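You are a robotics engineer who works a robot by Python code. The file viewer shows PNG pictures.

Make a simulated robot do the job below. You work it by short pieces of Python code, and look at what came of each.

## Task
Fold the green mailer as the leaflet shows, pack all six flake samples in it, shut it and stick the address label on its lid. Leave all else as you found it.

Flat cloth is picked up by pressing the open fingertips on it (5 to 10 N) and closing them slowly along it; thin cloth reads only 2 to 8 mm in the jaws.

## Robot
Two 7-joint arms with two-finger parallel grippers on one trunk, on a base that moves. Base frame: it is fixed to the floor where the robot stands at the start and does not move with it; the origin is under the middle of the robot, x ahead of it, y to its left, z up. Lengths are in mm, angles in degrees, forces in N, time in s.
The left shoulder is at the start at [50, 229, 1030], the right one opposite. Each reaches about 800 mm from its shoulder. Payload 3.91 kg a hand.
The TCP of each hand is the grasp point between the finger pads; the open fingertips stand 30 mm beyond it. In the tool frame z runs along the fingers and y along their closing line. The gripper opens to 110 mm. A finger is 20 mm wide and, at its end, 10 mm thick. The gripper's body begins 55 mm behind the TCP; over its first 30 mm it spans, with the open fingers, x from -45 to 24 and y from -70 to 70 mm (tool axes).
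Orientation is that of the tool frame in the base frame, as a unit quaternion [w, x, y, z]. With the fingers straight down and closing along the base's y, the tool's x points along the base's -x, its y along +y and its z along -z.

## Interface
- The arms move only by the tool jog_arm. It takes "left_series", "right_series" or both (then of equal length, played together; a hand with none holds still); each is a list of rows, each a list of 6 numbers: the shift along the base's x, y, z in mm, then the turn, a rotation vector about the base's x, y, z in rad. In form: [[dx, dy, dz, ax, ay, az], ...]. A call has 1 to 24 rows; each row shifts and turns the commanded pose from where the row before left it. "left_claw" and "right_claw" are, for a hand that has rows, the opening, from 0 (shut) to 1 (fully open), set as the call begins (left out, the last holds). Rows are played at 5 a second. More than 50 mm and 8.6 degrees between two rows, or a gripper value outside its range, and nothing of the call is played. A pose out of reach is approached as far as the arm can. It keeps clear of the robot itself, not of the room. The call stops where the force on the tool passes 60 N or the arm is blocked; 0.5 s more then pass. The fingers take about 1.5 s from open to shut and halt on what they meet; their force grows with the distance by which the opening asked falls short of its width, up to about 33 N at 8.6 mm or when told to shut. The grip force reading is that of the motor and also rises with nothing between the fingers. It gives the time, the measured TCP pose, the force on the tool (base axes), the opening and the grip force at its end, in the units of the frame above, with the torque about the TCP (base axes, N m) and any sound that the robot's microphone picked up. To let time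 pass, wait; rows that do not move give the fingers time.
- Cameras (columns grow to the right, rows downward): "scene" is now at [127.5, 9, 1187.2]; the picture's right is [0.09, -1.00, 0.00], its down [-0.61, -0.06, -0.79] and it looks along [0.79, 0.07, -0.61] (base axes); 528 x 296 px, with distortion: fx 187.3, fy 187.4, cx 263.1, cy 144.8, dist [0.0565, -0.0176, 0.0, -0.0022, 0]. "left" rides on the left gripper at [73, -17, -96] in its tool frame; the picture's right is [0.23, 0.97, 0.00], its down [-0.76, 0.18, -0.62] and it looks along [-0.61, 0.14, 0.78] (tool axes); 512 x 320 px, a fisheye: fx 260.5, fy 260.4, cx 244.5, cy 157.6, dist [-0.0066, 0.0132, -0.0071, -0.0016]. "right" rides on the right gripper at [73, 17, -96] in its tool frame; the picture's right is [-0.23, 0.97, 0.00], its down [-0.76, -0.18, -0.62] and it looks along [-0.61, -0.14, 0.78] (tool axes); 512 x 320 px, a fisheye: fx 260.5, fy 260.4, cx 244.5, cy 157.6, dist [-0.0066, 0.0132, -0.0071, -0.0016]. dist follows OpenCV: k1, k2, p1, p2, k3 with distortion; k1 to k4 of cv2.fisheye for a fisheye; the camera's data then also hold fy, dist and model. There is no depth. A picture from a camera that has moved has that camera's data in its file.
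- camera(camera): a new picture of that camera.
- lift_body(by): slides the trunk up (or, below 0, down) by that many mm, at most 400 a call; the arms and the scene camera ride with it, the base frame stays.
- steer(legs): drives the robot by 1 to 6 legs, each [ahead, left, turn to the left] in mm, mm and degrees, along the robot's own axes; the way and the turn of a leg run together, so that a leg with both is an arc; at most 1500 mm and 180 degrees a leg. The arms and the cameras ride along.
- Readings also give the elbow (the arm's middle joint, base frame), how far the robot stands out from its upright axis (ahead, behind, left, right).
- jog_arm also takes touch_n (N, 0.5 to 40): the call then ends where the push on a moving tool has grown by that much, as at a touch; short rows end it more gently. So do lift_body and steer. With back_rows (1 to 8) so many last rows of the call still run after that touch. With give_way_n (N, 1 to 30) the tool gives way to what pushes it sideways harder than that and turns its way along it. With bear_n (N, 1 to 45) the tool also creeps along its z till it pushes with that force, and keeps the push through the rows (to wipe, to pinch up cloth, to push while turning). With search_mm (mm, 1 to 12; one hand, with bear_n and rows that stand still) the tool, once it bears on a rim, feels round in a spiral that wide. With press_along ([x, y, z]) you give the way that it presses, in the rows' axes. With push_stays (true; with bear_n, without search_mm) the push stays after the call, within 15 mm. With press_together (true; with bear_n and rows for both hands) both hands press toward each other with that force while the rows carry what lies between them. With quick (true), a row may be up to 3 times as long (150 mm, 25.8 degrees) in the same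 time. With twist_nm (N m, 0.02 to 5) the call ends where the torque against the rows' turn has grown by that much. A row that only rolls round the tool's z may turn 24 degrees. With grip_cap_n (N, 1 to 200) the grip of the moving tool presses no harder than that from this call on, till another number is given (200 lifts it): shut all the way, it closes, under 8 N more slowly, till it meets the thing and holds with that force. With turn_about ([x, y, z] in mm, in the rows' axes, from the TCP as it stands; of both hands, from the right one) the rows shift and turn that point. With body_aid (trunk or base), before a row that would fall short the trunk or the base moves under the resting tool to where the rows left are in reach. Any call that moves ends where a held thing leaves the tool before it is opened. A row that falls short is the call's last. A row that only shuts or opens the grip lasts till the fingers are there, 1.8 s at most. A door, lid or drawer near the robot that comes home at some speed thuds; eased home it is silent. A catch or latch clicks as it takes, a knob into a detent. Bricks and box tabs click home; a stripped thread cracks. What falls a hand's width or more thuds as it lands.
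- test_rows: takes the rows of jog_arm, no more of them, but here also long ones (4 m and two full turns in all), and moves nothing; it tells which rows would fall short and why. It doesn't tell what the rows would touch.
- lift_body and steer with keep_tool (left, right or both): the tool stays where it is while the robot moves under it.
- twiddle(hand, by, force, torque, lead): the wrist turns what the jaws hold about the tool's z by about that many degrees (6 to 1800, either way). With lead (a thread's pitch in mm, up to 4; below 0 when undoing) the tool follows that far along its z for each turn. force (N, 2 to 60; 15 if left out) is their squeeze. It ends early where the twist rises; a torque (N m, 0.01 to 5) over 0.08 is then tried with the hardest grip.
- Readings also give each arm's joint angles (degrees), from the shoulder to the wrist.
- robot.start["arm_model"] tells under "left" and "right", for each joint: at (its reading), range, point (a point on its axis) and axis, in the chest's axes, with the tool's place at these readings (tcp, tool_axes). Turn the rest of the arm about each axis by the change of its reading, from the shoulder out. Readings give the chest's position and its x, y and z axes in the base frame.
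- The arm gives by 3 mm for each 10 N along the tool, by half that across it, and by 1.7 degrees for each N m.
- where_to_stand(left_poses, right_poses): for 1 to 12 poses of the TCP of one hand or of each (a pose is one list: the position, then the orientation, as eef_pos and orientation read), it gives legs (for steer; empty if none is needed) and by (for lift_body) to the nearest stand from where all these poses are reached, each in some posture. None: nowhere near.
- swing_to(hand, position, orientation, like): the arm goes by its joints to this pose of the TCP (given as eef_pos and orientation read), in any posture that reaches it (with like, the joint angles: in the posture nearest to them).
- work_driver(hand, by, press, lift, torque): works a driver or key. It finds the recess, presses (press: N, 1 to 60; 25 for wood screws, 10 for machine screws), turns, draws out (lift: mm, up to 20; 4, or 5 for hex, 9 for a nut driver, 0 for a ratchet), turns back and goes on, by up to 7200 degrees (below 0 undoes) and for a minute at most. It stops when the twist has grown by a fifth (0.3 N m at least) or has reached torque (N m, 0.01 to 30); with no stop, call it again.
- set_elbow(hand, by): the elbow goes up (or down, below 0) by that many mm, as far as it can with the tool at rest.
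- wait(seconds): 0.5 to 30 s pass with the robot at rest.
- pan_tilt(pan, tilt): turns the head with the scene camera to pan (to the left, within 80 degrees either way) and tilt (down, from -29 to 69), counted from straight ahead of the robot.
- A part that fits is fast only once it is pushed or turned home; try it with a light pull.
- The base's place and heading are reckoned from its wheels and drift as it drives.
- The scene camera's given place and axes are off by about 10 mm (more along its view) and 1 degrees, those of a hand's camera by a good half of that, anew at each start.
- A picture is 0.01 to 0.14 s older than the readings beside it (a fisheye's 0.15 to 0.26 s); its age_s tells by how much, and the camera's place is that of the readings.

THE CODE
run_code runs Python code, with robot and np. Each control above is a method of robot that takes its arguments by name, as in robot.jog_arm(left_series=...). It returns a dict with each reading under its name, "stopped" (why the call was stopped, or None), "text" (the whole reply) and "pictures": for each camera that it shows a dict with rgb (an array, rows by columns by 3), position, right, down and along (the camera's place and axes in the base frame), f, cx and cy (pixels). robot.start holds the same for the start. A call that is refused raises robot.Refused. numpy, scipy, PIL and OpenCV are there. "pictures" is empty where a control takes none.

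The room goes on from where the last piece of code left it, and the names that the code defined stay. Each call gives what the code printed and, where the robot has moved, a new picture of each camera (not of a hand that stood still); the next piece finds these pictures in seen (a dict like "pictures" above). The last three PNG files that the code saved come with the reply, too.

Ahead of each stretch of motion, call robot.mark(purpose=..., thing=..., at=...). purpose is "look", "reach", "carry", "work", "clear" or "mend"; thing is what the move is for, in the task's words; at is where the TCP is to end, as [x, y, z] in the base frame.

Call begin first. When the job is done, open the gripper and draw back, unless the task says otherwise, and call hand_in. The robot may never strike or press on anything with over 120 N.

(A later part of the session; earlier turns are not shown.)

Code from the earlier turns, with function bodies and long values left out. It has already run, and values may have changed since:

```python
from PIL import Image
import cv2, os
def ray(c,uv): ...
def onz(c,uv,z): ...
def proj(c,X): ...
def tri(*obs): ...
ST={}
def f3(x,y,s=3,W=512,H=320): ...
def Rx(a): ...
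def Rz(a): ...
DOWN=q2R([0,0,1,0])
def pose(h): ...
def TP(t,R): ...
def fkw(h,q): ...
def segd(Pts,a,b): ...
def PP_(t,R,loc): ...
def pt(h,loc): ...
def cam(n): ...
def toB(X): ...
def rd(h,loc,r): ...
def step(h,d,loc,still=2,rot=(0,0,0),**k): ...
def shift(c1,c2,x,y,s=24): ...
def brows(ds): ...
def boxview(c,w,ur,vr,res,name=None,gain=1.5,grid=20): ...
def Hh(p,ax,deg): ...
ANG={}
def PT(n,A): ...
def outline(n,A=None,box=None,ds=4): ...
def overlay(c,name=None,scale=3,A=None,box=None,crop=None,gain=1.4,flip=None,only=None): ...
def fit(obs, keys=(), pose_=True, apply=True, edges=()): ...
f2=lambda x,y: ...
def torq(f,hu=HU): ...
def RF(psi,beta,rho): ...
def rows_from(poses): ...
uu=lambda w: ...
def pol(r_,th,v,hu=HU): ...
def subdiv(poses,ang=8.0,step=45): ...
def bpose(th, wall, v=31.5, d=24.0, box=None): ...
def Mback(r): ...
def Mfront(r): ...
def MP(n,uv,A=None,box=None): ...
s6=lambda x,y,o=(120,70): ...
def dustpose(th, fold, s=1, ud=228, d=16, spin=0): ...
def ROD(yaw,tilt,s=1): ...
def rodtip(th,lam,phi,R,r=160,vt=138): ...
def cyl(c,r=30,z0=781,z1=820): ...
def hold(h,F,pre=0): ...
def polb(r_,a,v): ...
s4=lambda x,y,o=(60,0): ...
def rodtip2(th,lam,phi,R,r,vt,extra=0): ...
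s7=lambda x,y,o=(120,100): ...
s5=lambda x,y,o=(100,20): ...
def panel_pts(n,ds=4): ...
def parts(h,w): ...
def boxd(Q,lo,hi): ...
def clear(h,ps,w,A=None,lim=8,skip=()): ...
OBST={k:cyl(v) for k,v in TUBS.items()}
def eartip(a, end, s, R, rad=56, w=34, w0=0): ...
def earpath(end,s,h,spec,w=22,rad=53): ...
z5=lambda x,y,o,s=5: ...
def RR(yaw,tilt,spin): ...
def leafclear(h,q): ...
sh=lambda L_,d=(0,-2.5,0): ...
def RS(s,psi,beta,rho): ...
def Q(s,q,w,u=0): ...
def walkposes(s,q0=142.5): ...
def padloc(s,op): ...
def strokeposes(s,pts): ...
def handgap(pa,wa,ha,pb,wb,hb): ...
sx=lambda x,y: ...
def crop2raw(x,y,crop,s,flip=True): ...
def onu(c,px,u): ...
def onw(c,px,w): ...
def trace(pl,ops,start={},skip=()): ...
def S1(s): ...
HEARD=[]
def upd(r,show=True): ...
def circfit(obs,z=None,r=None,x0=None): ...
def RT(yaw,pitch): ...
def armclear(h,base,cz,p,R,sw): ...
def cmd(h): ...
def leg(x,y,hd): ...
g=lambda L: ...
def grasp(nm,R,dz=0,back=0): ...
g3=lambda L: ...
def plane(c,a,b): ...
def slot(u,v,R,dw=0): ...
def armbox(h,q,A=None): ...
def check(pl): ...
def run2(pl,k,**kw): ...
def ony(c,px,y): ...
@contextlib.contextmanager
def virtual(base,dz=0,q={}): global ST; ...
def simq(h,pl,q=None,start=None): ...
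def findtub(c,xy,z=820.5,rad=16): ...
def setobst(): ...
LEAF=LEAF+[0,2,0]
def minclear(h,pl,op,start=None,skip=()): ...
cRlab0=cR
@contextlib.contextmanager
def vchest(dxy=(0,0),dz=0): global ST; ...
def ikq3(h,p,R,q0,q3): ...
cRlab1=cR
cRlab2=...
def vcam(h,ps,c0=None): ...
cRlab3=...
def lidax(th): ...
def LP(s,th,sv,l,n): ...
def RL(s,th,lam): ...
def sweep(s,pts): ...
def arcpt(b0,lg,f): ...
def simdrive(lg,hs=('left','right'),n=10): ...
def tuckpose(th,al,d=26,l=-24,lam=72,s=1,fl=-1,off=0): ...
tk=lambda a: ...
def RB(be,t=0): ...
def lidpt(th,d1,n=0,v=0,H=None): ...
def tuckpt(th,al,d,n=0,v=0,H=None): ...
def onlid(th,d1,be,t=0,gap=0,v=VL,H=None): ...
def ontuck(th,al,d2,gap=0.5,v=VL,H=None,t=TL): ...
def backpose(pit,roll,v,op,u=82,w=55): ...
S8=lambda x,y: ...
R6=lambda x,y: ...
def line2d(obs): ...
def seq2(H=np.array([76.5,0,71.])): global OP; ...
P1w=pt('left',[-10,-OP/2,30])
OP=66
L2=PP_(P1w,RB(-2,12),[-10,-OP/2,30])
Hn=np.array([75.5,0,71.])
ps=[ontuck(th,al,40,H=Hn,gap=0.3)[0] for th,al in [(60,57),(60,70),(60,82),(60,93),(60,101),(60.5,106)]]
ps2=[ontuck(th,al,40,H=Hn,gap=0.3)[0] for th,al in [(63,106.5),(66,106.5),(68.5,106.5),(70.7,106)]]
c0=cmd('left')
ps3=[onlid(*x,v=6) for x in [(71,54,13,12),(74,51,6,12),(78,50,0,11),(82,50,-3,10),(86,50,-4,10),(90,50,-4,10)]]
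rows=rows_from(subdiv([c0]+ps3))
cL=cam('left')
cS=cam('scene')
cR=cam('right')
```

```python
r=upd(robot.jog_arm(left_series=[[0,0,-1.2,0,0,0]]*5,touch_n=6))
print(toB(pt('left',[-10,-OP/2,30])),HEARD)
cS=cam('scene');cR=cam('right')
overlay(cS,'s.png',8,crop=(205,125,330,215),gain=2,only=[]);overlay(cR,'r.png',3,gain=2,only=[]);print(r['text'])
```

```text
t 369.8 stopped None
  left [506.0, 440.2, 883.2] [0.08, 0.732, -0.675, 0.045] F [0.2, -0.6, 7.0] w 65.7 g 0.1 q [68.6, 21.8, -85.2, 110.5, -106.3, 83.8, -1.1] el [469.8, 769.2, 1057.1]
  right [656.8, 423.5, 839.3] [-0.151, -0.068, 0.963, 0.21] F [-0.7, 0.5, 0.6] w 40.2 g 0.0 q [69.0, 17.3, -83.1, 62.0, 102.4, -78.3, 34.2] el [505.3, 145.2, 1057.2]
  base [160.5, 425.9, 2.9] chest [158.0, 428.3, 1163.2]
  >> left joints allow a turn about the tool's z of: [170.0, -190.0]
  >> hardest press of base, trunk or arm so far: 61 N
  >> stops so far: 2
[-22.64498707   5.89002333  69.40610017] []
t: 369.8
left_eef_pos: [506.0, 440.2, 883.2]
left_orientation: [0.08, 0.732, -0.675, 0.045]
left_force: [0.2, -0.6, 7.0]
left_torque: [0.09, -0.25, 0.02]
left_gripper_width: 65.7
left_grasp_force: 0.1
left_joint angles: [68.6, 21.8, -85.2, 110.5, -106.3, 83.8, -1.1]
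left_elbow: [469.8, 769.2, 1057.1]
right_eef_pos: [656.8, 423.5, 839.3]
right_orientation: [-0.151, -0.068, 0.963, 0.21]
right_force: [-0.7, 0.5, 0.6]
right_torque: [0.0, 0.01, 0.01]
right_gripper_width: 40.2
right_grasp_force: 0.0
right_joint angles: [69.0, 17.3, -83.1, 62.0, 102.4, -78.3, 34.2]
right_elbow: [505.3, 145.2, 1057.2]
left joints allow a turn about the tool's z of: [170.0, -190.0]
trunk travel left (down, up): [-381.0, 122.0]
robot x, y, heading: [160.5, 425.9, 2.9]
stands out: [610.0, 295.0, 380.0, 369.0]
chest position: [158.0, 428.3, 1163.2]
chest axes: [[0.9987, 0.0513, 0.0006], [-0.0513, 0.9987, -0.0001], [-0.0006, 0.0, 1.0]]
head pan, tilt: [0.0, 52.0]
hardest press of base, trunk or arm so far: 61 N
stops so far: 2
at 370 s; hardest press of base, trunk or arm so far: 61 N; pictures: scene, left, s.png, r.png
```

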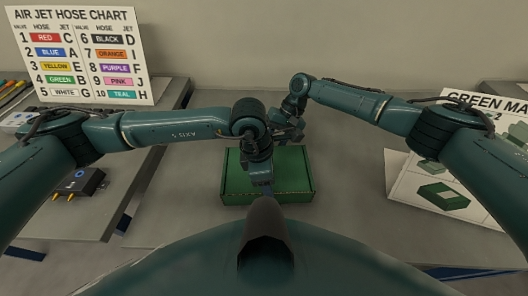

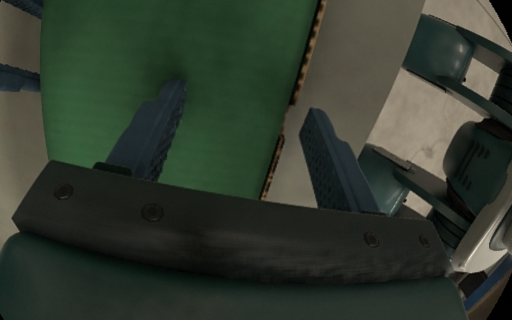

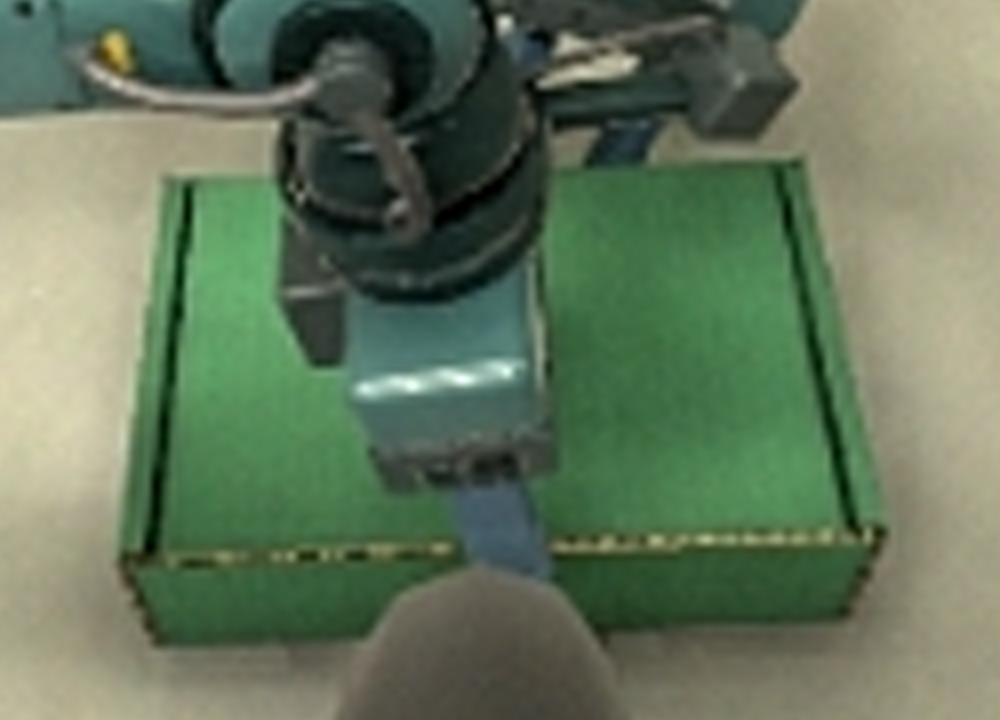

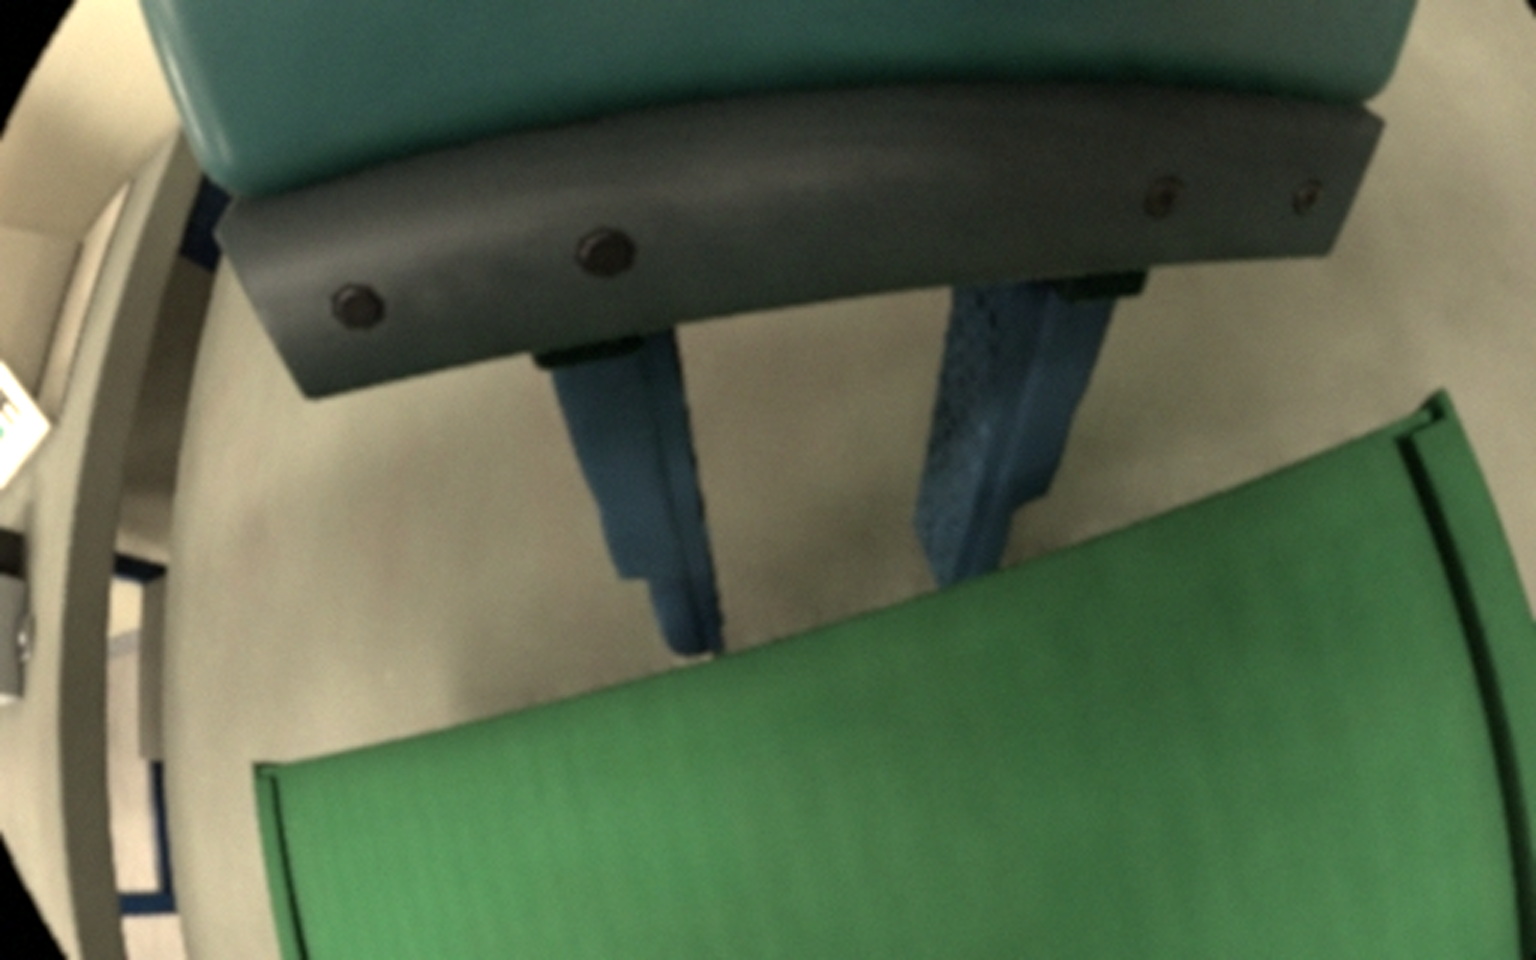

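```python
def zoom(c,name,X,half=45,s=10,gain=1.5,flip=None,marks=()):
    uv=proj(c,X)[0];x0,y0=int(uv[0]-half*1.4),int(uv[1]-half);H,W=c['rgb'].shape[:2]
    x0=max(0,min(x0,W-int(2.8*half)));y0=max(0,min(y0,H-2*half))
    im=np.clip(c['rgb'][y0:y0+2*half,x0:x0+int(2.8*half)]*float(gain),0,255).astype('uint8')
    im=cv2.resize(im,None,fx=s,fy=s,interpolation=cv2.INTER_CUBIC)
    for M in marks:
        for p in proj(c,M): cv2.circle(im,(int((p[0]-x0+.5)*s),int((p[1]-y0+.5)*s)),2,(255,40,40),-1)
    flip=(c['model']=='fisheye') if flip is None else flip
    if flip: im=np.ascontiguousarray(im[::-1,::-1])
    Image.fromarray(im).save(name);h,w=im.shape[:2]
    return (lambda x,y:(x0+(w-x)/s-.5,y0+(h-y)/s-.5)) if flip else (lambda x,y:(x0+x/s-.5,y0+y/s-.5))
for c in (cRlab0,cRlab1,cRlab2,cRlab3): print(np.round(c['position']),proj(c,[800,-220,851]).round())
Z1=zoom(cRlab1,'a.png',[800,-220,851],40,11);Z2=zoom(cRlab2,'b.png',[800,-220,851],40,11);Z3=zoom(cRlab3,'c.png',[800,-220,851],40,11)
```

```text
[ 505.  278. 1017.] [[ 22. 218.]]
[796. -11. 957.] [[ 13. 151.]]
[825.   0. 912.] [[ 22. 222.]]
[ 771.   83. 1017.] [[121. 192.]]
at 370 s; hardest press of base, trunk or arm so far: 61 N; pictures: a.png, b.png, c.png
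```

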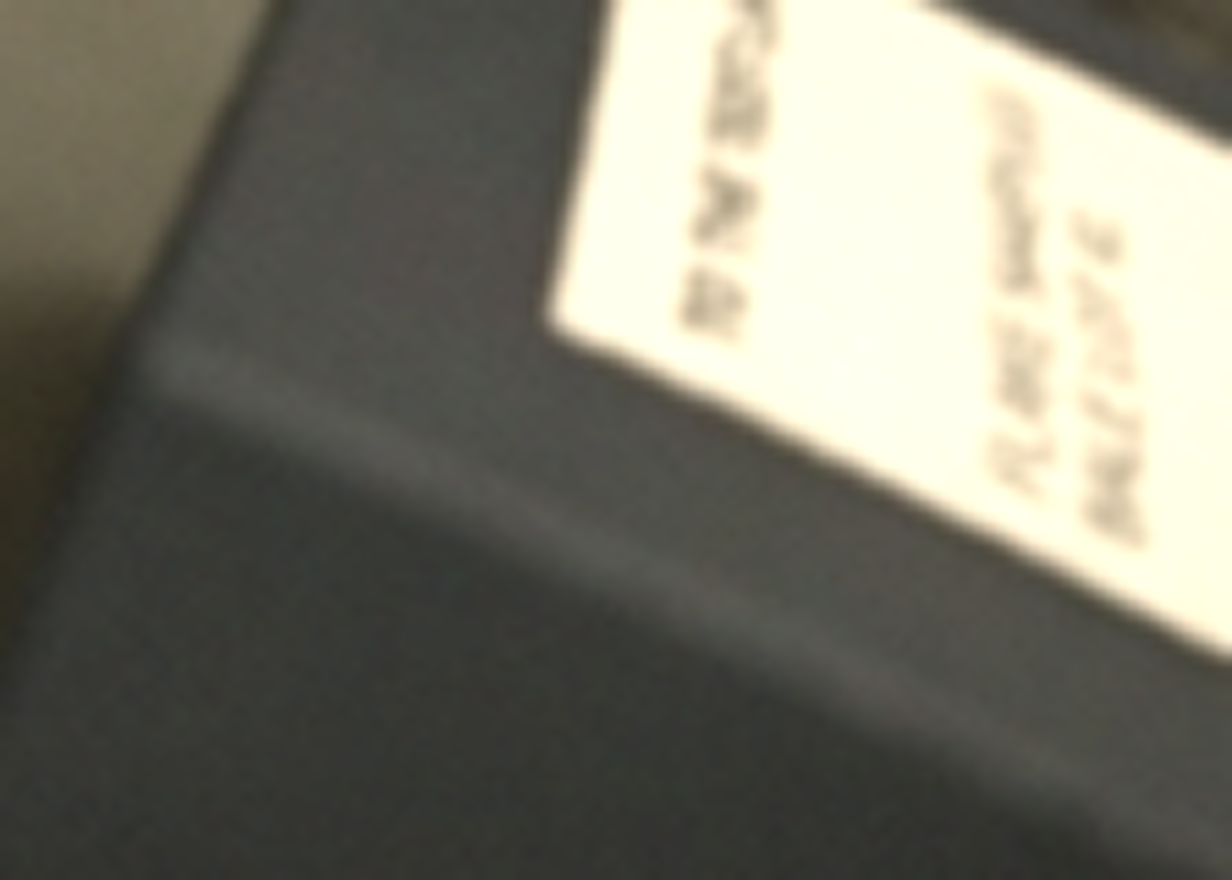

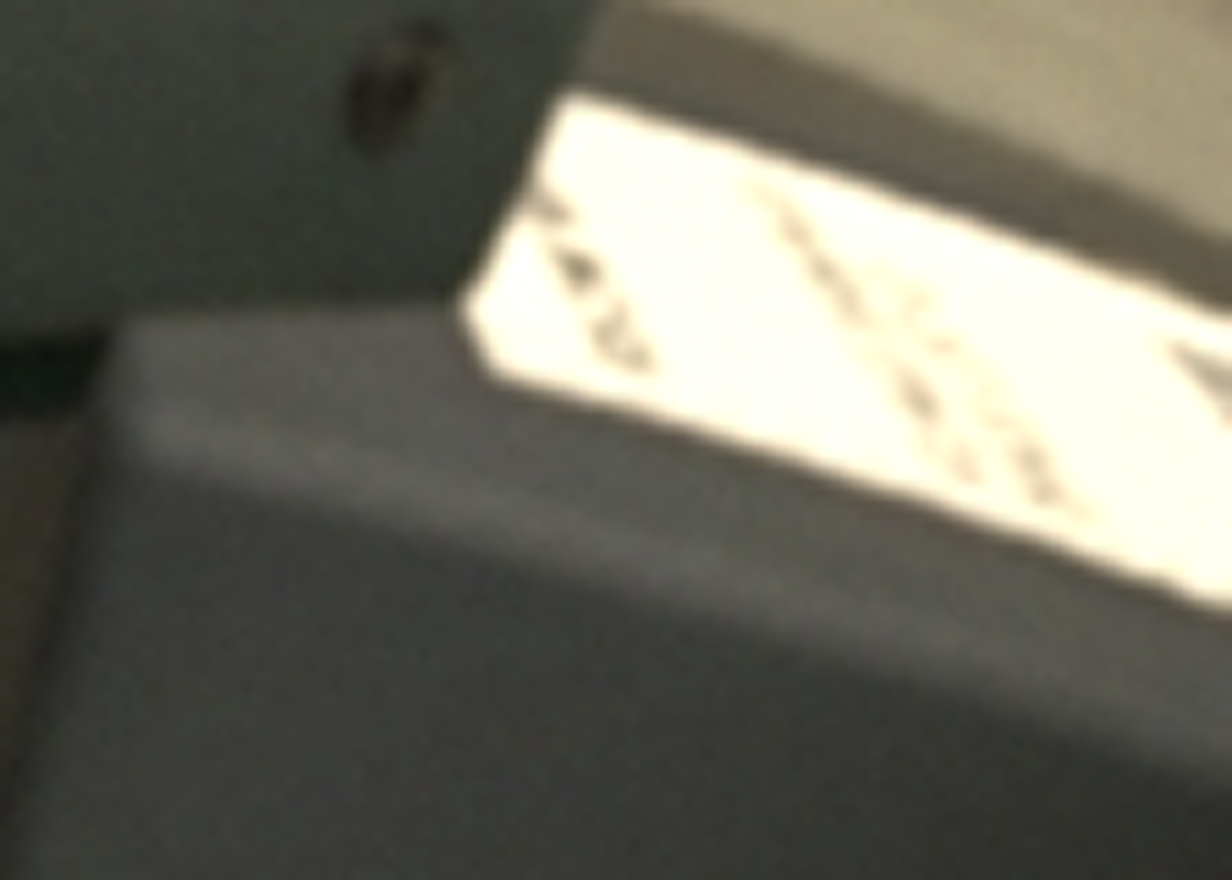

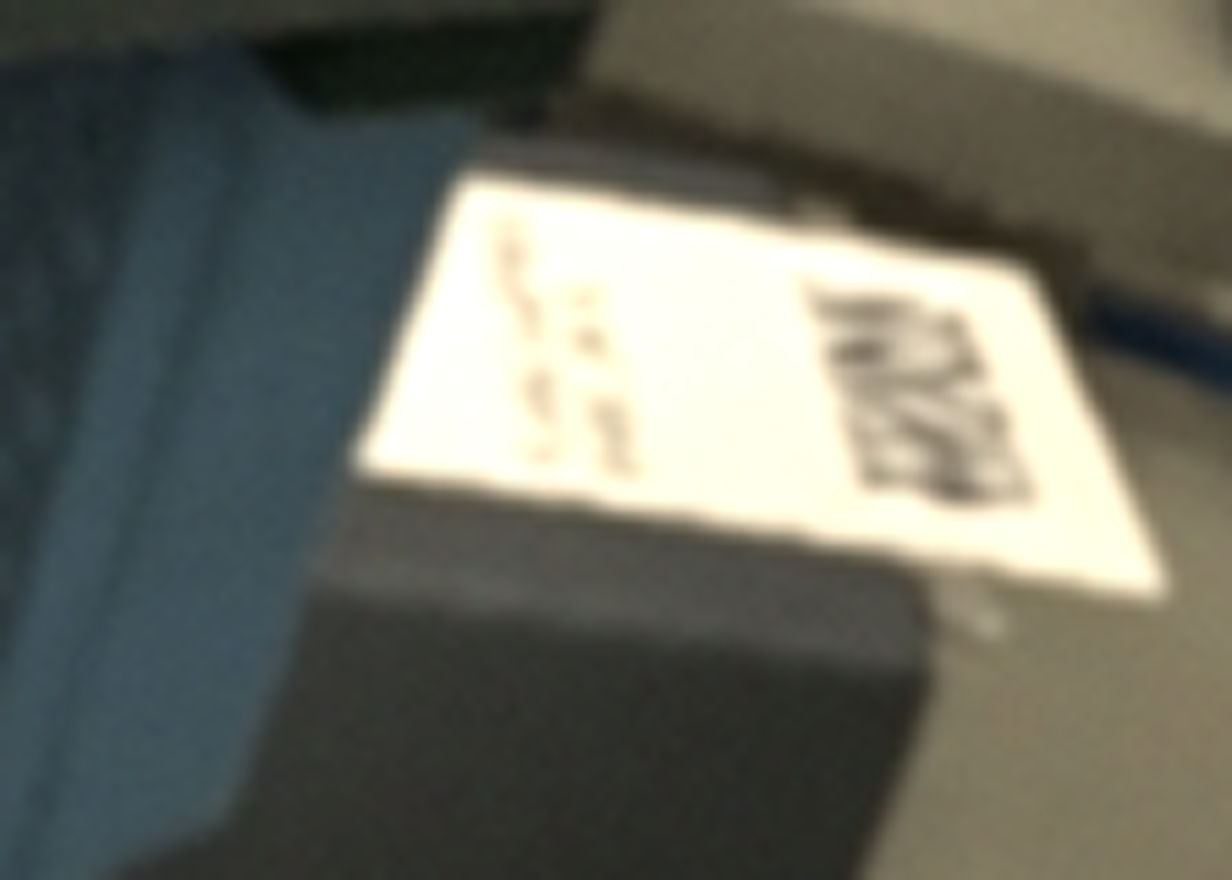

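```python
print('back-left',tri((cRlab1,Z1(550,327)),(cRlab2,Z2(493,380))))
print('block back-left',tri((cRlab1,Z1(135,385)),(cRlab2,Z2(125,455))))
for z in (851,854):
  print(z,{k:onz(cRlab3,Z3(*p),z).round(1)[:2].tolist() for k,p in dict(FL=(1170,601),FR=(1031,268),Lmid=(357,466),Rmid=(462,177),blkFL=(932,668),barL=(1000,632),barR=(835,208)).items()})
  print(onz(cRlab1,Z1(550,327),z).round(1),onz(cRlab1,Z1(1230,660),z).round(1),onz(cRlab1,Z1(1230,150),z).round(1),onz(cRlab1,Z1(612,0),z).round(1))
overlay(cRlab3,'a.png',3,only=[]);overlay(cRlab1,'b.png',3,only=[]);overlay(cRlab0,'c.png',3,only=[])
print(LEAF.shape,[LEAF[np.argmax(LEAF@d)].round() for d in ([0,0.1,1],[0,-0.1,1],[-1,0,-.1],[1,0,-1],[0,1,-1],[0.3,-1,-3])])
```

```text
back-left (array([ 836.1, -187.6,  850.4]), [0.3, 0.3])
block back-left (array([ 853.6, -157.7,  847.7]), [0.1, 0.1])
851 {'FL': [728.4, -226.0], 'FR': [752.7, -304.9], 'Lmid': [823.8, -193.8], 'Rmid': [832.2, -275.7], 'blkFL': [755.1, -193.2], 'barL': [748.3, -205.5], 'barR': [782.3, -303.2]}
[ 836.2 -186.9  851. ] [ 781.8 -205.4  851. ] [ 801.4 -284.1  851. ] [ 853.7 -237.1  851. ]
854 {'FL': [729.1, -220.4], 'FR': [753.0, -297.9], 'Lmid': [822.8, -188.8], 'Rmid': [831.1, -269.2], 'blkFL': [755.4, -188.2], 'barL': [748.8, -200.3], 'barR': [782.1, -296.2]}
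[ 835.  -181.9  854. ] [ 782.2 -199.9  854. ] [ 801.2 -276.4  854. ] [ 852.1 -230.7  854. ]
(1200, 3) [array([ 661.,   60., 1042.]), array([ 543., -348., 1042.]), array([ 398., -305.,  781.]), array([516., 103., 781.]), array([516., 103., 781.]), array([ 398., -305.,  781.])]
at 370 s; hardest press of base, trunk or arm so far: 61 N; pictures: a.png, b.png, c.png
```

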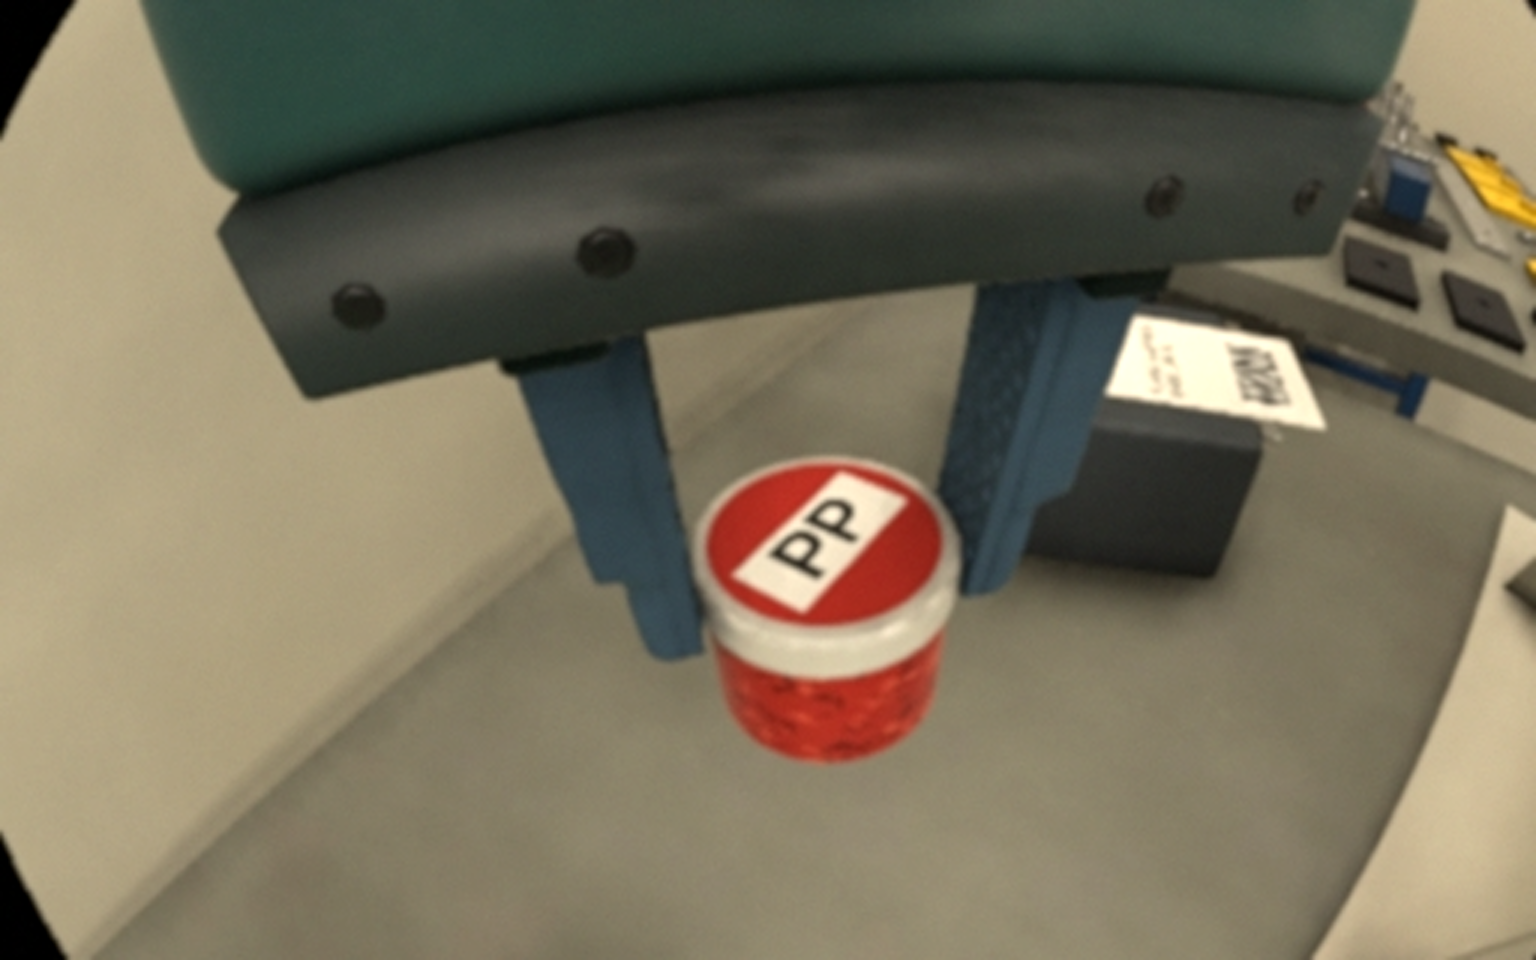

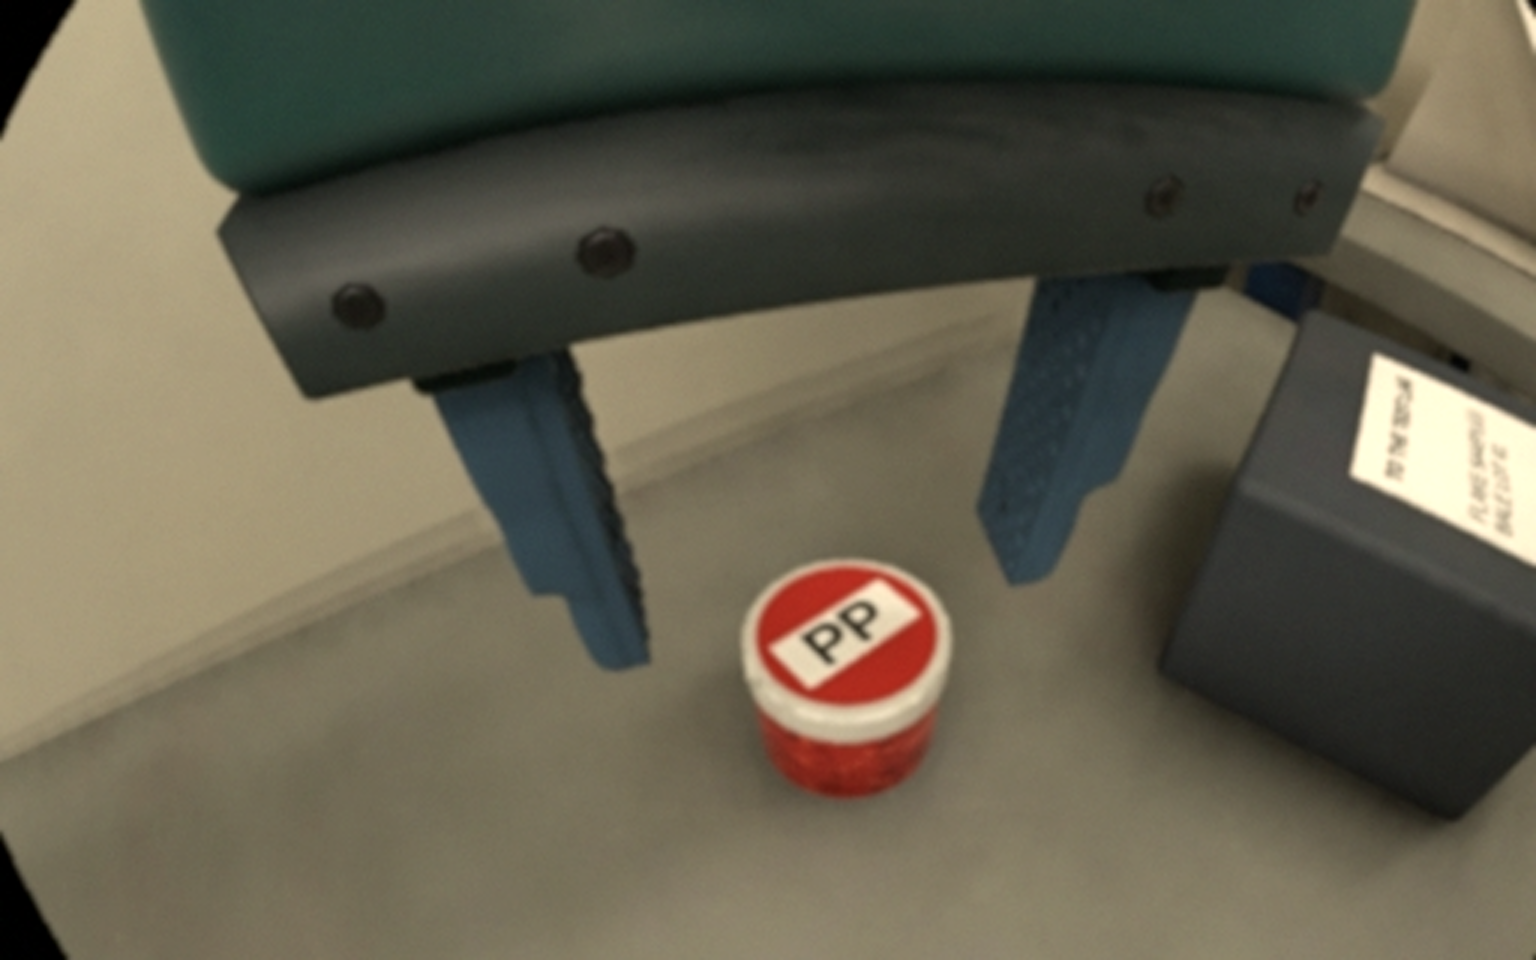

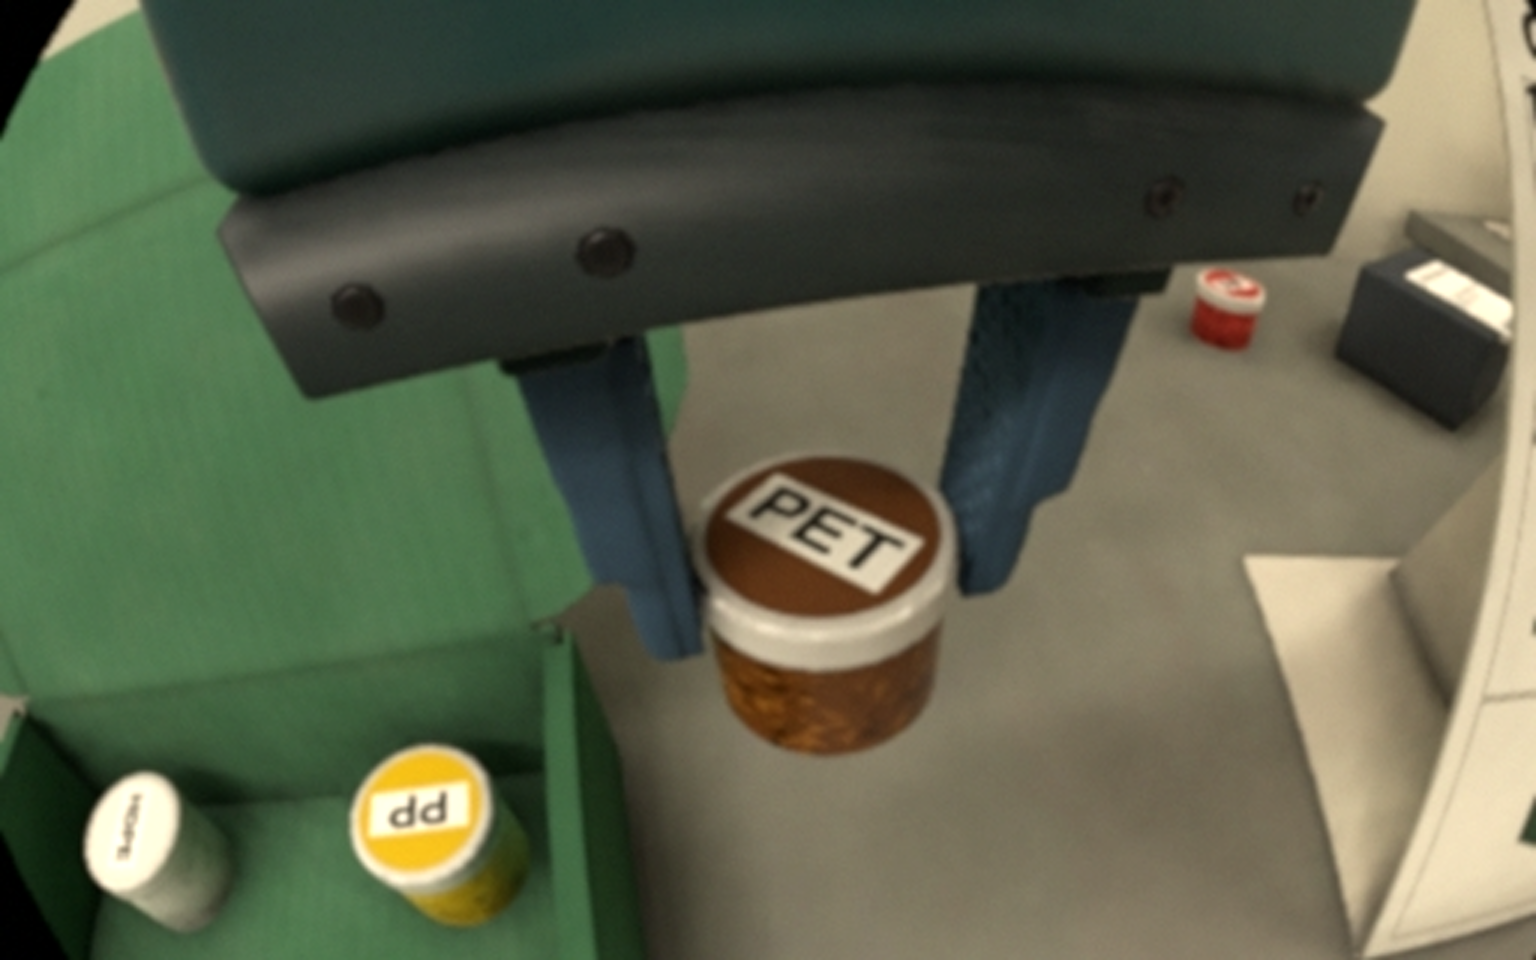

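```python
nL=np.array([0.961,-0.277,0]);tL=np.array([-0.277,-0.961,0]);oL=np.array([516,101,781.])
nt=lambda X:np.round([(X-oL)@nL,(X-oL)@tL,X[2]-781],1)
for nm,c,p in [('base rear-left',cRlab0,(1245,557)),('foot',cRlab0,(1393,568)),('foot fwd',cRlab0,(1450,705)),('rear edge',cRlab0,(1400,560)),('base front-left',cRlab0,(1360,955)),
               ('far corner',cRlab3,(1507,507)),('foot3',cRlab3,(1507,587)),('rear edge3',cRlab3,(1312,955)),('dark',cRlab3,(1535,560)),('dark2',cRlab3,(1535,618))]:
    print(nm,nt(onz(c,f3(*p),782.5)))
def ont(c,px,t):
    d=ray(c,px)[0];o=np.array(c['position']);return o+d*(t-(o-oL)@tL)/(d@tL)
t0=nt(onz(cRlab0,f3(1393,568),782.5))[1]
print('strut edge',nt(ont(cRlab0,f3(1503,455),t0)),nt(ont(cRlab0,f3(1450,510),t0)))
print('left edge of face',[nt(ont(cRlab0,f3(*p),0)) for p in [(1362,950),(1450,720),(1500,480),(1510,250),(1482,5)]])
Zs=zoom(cRlab0,'a.png',onz(cRlab0,f3(1400,560),782),70,6,gain=1.8)
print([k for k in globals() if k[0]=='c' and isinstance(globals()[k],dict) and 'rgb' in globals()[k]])
```

```text
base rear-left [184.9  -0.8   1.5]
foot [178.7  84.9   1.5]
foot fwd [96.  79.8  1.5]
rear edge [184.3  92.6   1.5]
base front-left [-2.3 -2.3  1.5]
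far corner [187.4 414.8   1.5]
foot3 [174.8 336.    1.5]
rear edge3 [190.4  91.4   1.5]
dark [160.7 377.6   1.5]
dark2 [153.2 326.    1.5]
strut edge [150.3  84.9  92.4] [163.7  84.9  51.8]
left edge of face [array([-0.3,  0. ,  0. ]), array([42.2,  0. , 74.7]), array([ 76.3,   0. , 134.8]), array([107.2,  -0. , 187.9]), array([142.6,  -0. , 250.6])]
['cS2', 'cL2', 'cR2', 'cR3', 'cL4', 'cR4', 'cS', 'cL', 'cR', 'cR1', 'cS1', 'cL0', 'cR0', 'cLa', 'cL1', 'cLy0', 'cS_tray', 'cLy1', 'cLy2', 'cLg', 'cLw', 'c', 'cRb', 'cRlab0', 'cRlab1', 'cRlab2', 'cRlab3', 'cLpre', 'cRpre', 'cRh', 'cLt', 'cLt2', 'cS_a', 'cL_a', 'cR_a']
at 370 s; hardest press of base, trunk or arm so far: 61 N; pictures: a.png
```

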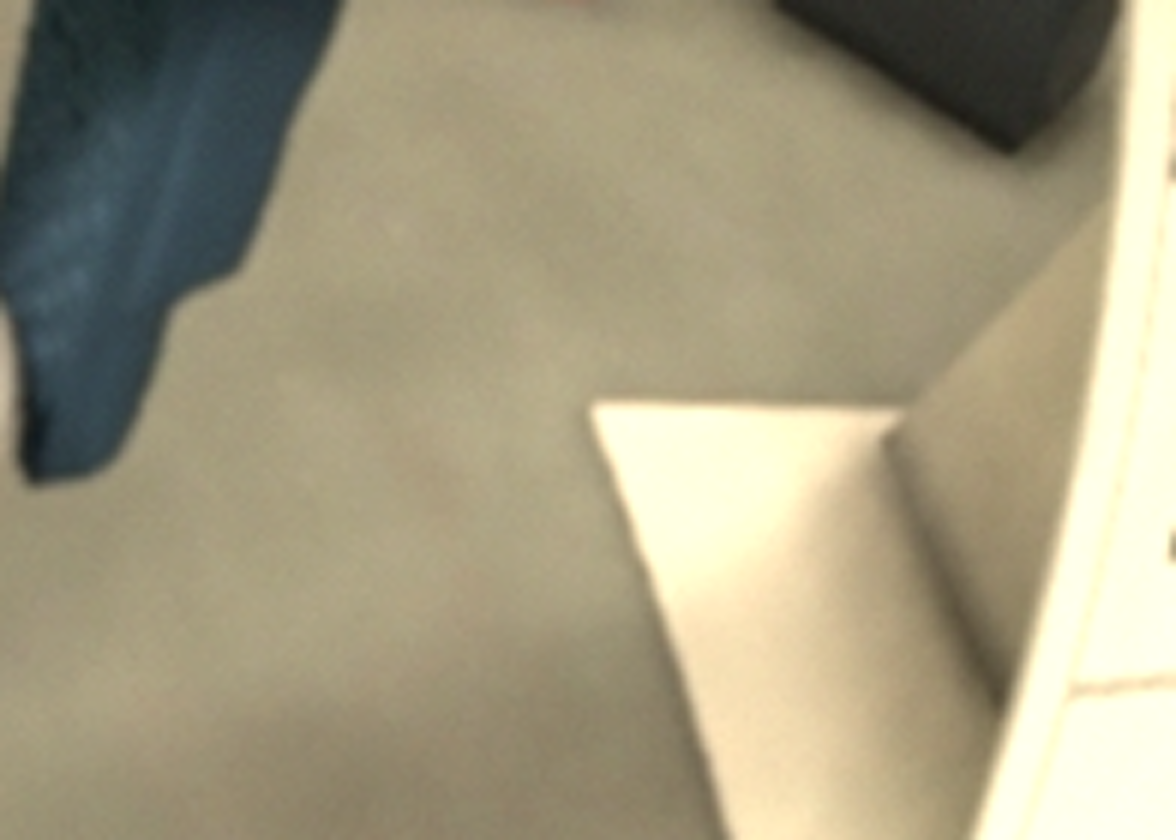

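```python
LEAF0=LEAF.copy()
W_=[oL+n*nL+t*tL+[0,0,z] for t in np.arange(82,340,12) for n,z in [(179-63*f,203*f) for f in np.linspace(0,1,18)]]
W_+=[oL+(179-63*f)*g*nL+116*f*(1-g)*nL+82*tL+[0,0,203*f] for f in np.linspace(0,1,14) for g in np.linspace(0,1,10)]
Bs=[oL+n*nL+t*tL+[0,0,2] for n in np.arange(0,186,15.4) for t in np.arange(0,425,15)]
LEAF=np.vstack([LEAF0,W_,Bs]);OBST['leaf']=LEAF
LY=19.3;LFL=np.array([728.4,-226.0,851.])
def LB(a,b,z=0): return LFL+Rz(LY).apply([a,b,z])
blk=[LB(a,b,z-851) for a in np.linspace(33,142,14) for b in np.linspace(-104,23,14) for z in (849,)]+[LB(33,b,z-851) for b in np.linspace(-104,23,30) for z in np.linspace(785,849,12)]+[LB(a,23,z-851) for a in np.linspace(33,142,24) for z in np.linspace(785,849,12)]
OBST['block']=np.array(blk);OBST['bar']=np.array([LB(a,b,-2) for a in (25,29,33) for b in np.linspace(-95,13,40)])
def RH(yaw,gam): return Rz(yaw)*Rx(-(90-gam))*Rz(180)*DOWN   # fingers toward -y, camera toward +x, jaws vertical
print(RH(0,10).as_matrix().round(2))
G=TP(LB(7,-14,0),RH(LY-9,10))
print(clear('left',G,16,lim=30))
def armleaf(h,q):
    pts,tcp,T,ax=fkw(h,q);return round(min(segd(LEAF,pts[1],pts[3])-58,segd(LEAF,pts[3],pts[3]*.6+pts[5]*.4)-50,segd(LEAF,pts[3],pts[5])-42))
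q0=np.array([60,20,-60,50,-60,20,20.])
for dz in (0,-60,-120):
  for base in [(160,250,0),(160,100,0),(160,0,0),(160,250,-25),(160,150,-25),(160,50,-25),(160,200,-45),(160,120,-45),(160,50,-45),(170,150,-65)]:
    with virtual(base,dz):
        best=None
        for q3 in (-30,-60,-90):
            q,e=ikq3('left',G[0],G[1],q0,q3)
            if e<1: 
                s=(armleaf('left',q),q.round().tolist(),fkw('left',q)[0][3].round().tolist())
                if best is None or s[0]>best[0]: best=s
        print(dz,base,best)
```

```text
[[ 1.   -0.    0.  ]
 [-0.   -0.17 -0.98]
 [ 0.    0.98 -0.17]]
['tip+/block:19', 'tip+/bar:13', 'tip-/block:12', 'tip-/bar:4', 'fin+/block:19', 'fin+/bar:15', 'fin-/block:10', 'fin-/bar:4', 'body/table:16', 'wrist/leaf:5']
0 (160, 250, 0) None
0 (160, 100, 0) None
0 (160, 0, 0) None
0 (160, 250, -25) None
0 (160, 150, -25) (-35, [62.0, -4.0, -90.0, 23.0, 14.0, 28.0, -35.0], [529.0, 186.0, 1019.0])
0 (160, 50, -25) (-10, [60.0, 21.0, -90.0, 58.0, 25.0, 19.0, -48.0], [573.0, 218.0, 1015.0])
0 (160, 200, -45) (9, [61.0, 25.0, -90.0, 53.0, 62.0, 16.0, -77.0], [616.0, 232.0, 1023.0])
0 (160, 120, -45) (16, [41.0, 37.0, -60.0, 72.0, 3.0, 7.0, -39.0], [605.0, 248.0, 975.0])
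0 (160, 50, -45) (13, [35.0, 49.0, -60.0, 83.0, 25.0, 10.0, -58.0], [609.0, 243.0, 992.0])
0 (170, 150, -65) (23, [29.0, 63.0, -60.0, 88.0, 95.0, 19.0, -117.0], [678.0, 241.0, 1030.0])
-60 (160, 250, 0) None
-60 (160, 100, 0) None
-60 (160, 0, 0) (-38, [57.0, -11.0, -60.0, 34.0, -52.0, 39.0, -2.0], [466.0, 154.0, 950.0])
-60 (160, 250, -25) None
-60 (160, 150, -25) (-5, [67.0, 5.0, -90.0, 44.0, 12.0, 16.0, -30.0], [565.0, 227.0, 984.0])
-60 (160, 50, -25) (6, [66.0, 26.0, -90.0, 69.0, 22.0, 12.0, -41.0], [588.0, 238.0, 985.0])
-60 (160, 200, -45) (22, [66.0, 31.0, -90.0, 64.0, 83.0, 9.0, -96.0], [637.0, 251.0, 993.0])
-60 (160, 120, -45) (23, [64.0, 46.0, -90.0, 81.0, 94.0, 12.0, -109.0], [651.0, 251.0, 1002.0])
-60 (160, 50, -45) (23, [61.0, 58.0, -90.0, 92.0, 86.0, 14.0, -102.0], [648.0, 244.0, 1015.0])
-60 (170, 150, -65) (23, [13.0, 60.0, -30.0, 97.0, -27.0, -6.0, -3.0], [662.0, 268.0, 949.0])
-120 (160, 250, 0) None
-120 (160, 100, 0) None
-120 (160, 0, 0) (-33, [73.0, -4.0, -90.0, 46.0, -14.0, 28.0, -5.0], [502.0, 193.0, 951.0])
-120 (160, 250, -25) None
-120 (160, 150, -25) (11, [73.0, 10.0, -90.0, 54.0, -1.0, 10.0, -12.0], [583.0, 245.0, 955.0])
-120 (160, 50, -25) (17, [72.0, 30.0, -90.0, 77.0, 5.0, 6.0, -20.0], [599.0, 251.0, 957.0])
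-120 (160, 200, -45) (22, [73.0, 35.0, -90.0, 72.0, -53.0, -5.0, 43.0], [650.0, 263.0, 964.0])
-120 (160, 120, -45) (23, [71.0, 49.0, -90.0, 88.0, -53.0, -8.0, 42.0], [659.0, 263.0, 971.0])
-120 (160, 50, -45) (23, [68.0, 62.0, -90.0, 99.0, -73.0, -8.0, 60.0], [652.0, 258.0, 982.0])
-120 (170, 150, -65) (23, [17.0, 67.0, -30.0, 104.0, 4.0, -11.0, -27.0], [678.0, 274.0, 924.0])
at 370 s; hardest press of base, trunk or arm so far: 61 N; pictures: none, as the robot has not moved
```

```python
G=TP(LB(3,-13,0),RH(LY-20,11))
print(clear('left',G,16,lim=50))
for dz in (0,-50):
  for base in [(160,150,-25),(160,80,-25),(160,180,-35),(160,120,-35),(160,220,-45),(160,170,-45),(160,120,-45),(160,220,-55)]:
    with virtual(base,dz):
        s=[]
        for q3 in (-60,-85):
            q,e=ikq3('left',G[0],G[1],q0,q3)
            s.append((round(e),armleaf('left',q),q.round().astype(int).tolist(),fkw('left',q)[0][3].round().astype(int).tolist()))
        print(dz,base,*s)
```

```text
['tip+/block:19', 'tip+/bar:15', 'tip-/block:11', 'tip-/bar:4', 'fin+/block:19', 'fin+/bar:15', 'fin-/block:6', 'fin-/bar:2', 'body/block:37', 'body/table:18', 'cam/block:41', 'wrist/leaf:42']
0 (160, 150, -25) (15, -37, [62, -10, -60, 7, -32, 46, -21], [516, 160, 1030]) (15, -37, [63, -10, -85, 7, -5, 45, -24], [516, 160, 1030])
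0 (160, 80, -25) (0, -19, [53, 8, -60, 37, -38, 40, -11], [543, 187, 987]) (0, -15, [61, 11, -85, 37, -5, 37, -24], [562, 189, 1015])
0 (160, 180, -35) (0, -23, [59, 1, -60, 18, -29, 40, -20], [549, 179, 1012]) (0, -22, [63, 3, -85, 18, 1, 39, -26], [555, 179, 1022])
0 (160, 120, -35) (0, 4, [51, 19, -60, 47, -34, 32, -10], [574, 215, 981]) (0, 7, [60, 22, -85, 47, 3, 29, -29], [597, 213, 1017])
0 (160, 220, -45) (0, 4, [55, 15, -60, 33, -25, 31, -17], [581, 213, 997]) (0, 5, [62, 17, -85, 33, 9, 30, -30], [595, 210, 1021])
0 (160, 170, -45) (0, 20, [49, 27, -60, 51, -27, 26, -13], [601, 230, 984]) (0, 21, [59, 29, -85, 51, 14, 25, -36], [624, 225, 1022])
0 (160, 120, -45) (0, 26, [44, 36, -60, 63, -23, 24, -14], [611, 235, 984]) (0, 26, [57, 39, -85, 63, 19, 23, -41], [636, 227, 1027])
0 (160, 220, -55) (0, 32, [48, 34, -60, 54, -15, 21, -19], [625, 239, 991]) (0, 30, [58, 37, -85, 54, 27, 22, -45], [644, 230, 1029])
-50 (160, 150, -25) (0, -25, [63, -6, -60, 19, -38, 42, -11], [534, 179, 985]) (0, -24, [67, -4, -85, 19, -8, 41, -17], [540, 180, 996])
-50 (160, 80, -25) (0, 0, [55, 13, -60, 50, -47, 35, 2], [556, 212, 946]) (0, 6, [65, 16, -85, 50, -10, 30, -15], [579, 216, 986])
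-50 (160, 180, -35) (0, 9, [58, 10, -60, 39, -41, 31, -2], [573, 221, 960]) (0, 12, [66, 13, -85, 39, -4, 28, -18], [590, 221, 991])
-50 (160, 120, -35) (0, 22, [53, 23, -60, 58, -44, 28, 4], [588, 234, 945]) (0, 26, [64, 27, -85, 58, -2, 23, -20], [613, 234, 990])
-50 (160, 220, -45) (0, 28, [56, 21, -60, 47, -38, 25, -1], [602, 239, 957]) (0, 29, [66, 24, -85, 47, 4, 22, -23], [621, 236, 994])
-50 (160, 170, -45) (0, 38, [51, 31, -60, 61, -39, 21, 3], [617, 248, 950]) (0, 39, [64, 34, -85, 61, 9, 19, -28], [639, 243, 996])
-50 (160, 120, -45) (0, 42, [47, 41, -60, 72, -35, 20, 2], [624, 250, 954]) (0, 41, [62, 44, -85, 72, 14, 18, -33], [647, 244, 1002])
-50 (160, 220, -55) (0, 49, [50, 39, -60, 63, -29, 16, -2], [641, 255, 960]) (0, 47, [63, 42, -85, 63, 24, 16, -40], [660, 247, 1004])
at 370 s; hardest press of base, trunk or arm so far: 61 N; pictures: none, as the robot has not moved
```

```python
robot.mark(purpose='clear',thing="mailer's lid",at=[float(x) for x in pose('left')[0]+[0,0,40]])
r=upd(robot.jog_arm(left_series=[[0,0,4,0,0,0],[0,0,8,0,0,0],[0,1,16,0,0,0],[0,3,16,0,0,0]]))
cL=cam('left');cS=cam('scene');cR=cam('right')
overlay(cS,'s.png',8,crop=(205,125,330,215),gain=2,only=[]);overlay(cL,'l.png',3,gain=2,only=[]);overlay(cR,'r.png',3,gain=2,only=[])
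```

```text
t 371.0 stopped None
  left [506.4, 442.9, 923.8] [0.082, 0.732, -0.674, 0.044] F [-0.1, 0.4, 0.2] w 65.8 g 0.1 q [72.3, 22.2, -81.5, 112.8, -101.0, 87.7, 0.3] el [472.5, 774.9, 1073.6]
  right [657.1, 423.5, 839.1] [-0.151, -0.068, 0.963, 0.21] F [-0.2, -0.7, -1.5] w 40.2 g 0.0 q [69.0, 17.3, -83.1, 62.0, 102.4, -78.3, 34.2] el [505.3, 145.2, 1057.2]
  base [160.5, 425.8, 2.9] chest [158.5, 428.3, 1163.0]
  >> left joints allow a turn about the tool's z of: [170.0, -180.0]
  >> hardest press of base, trunk or arm so far: 61 N
  >> stops so far: 2
at 371 s; hardest press of base, trunk or arm so far: 61 N; pictures: scene, left, s.png, l.png, r.png
```

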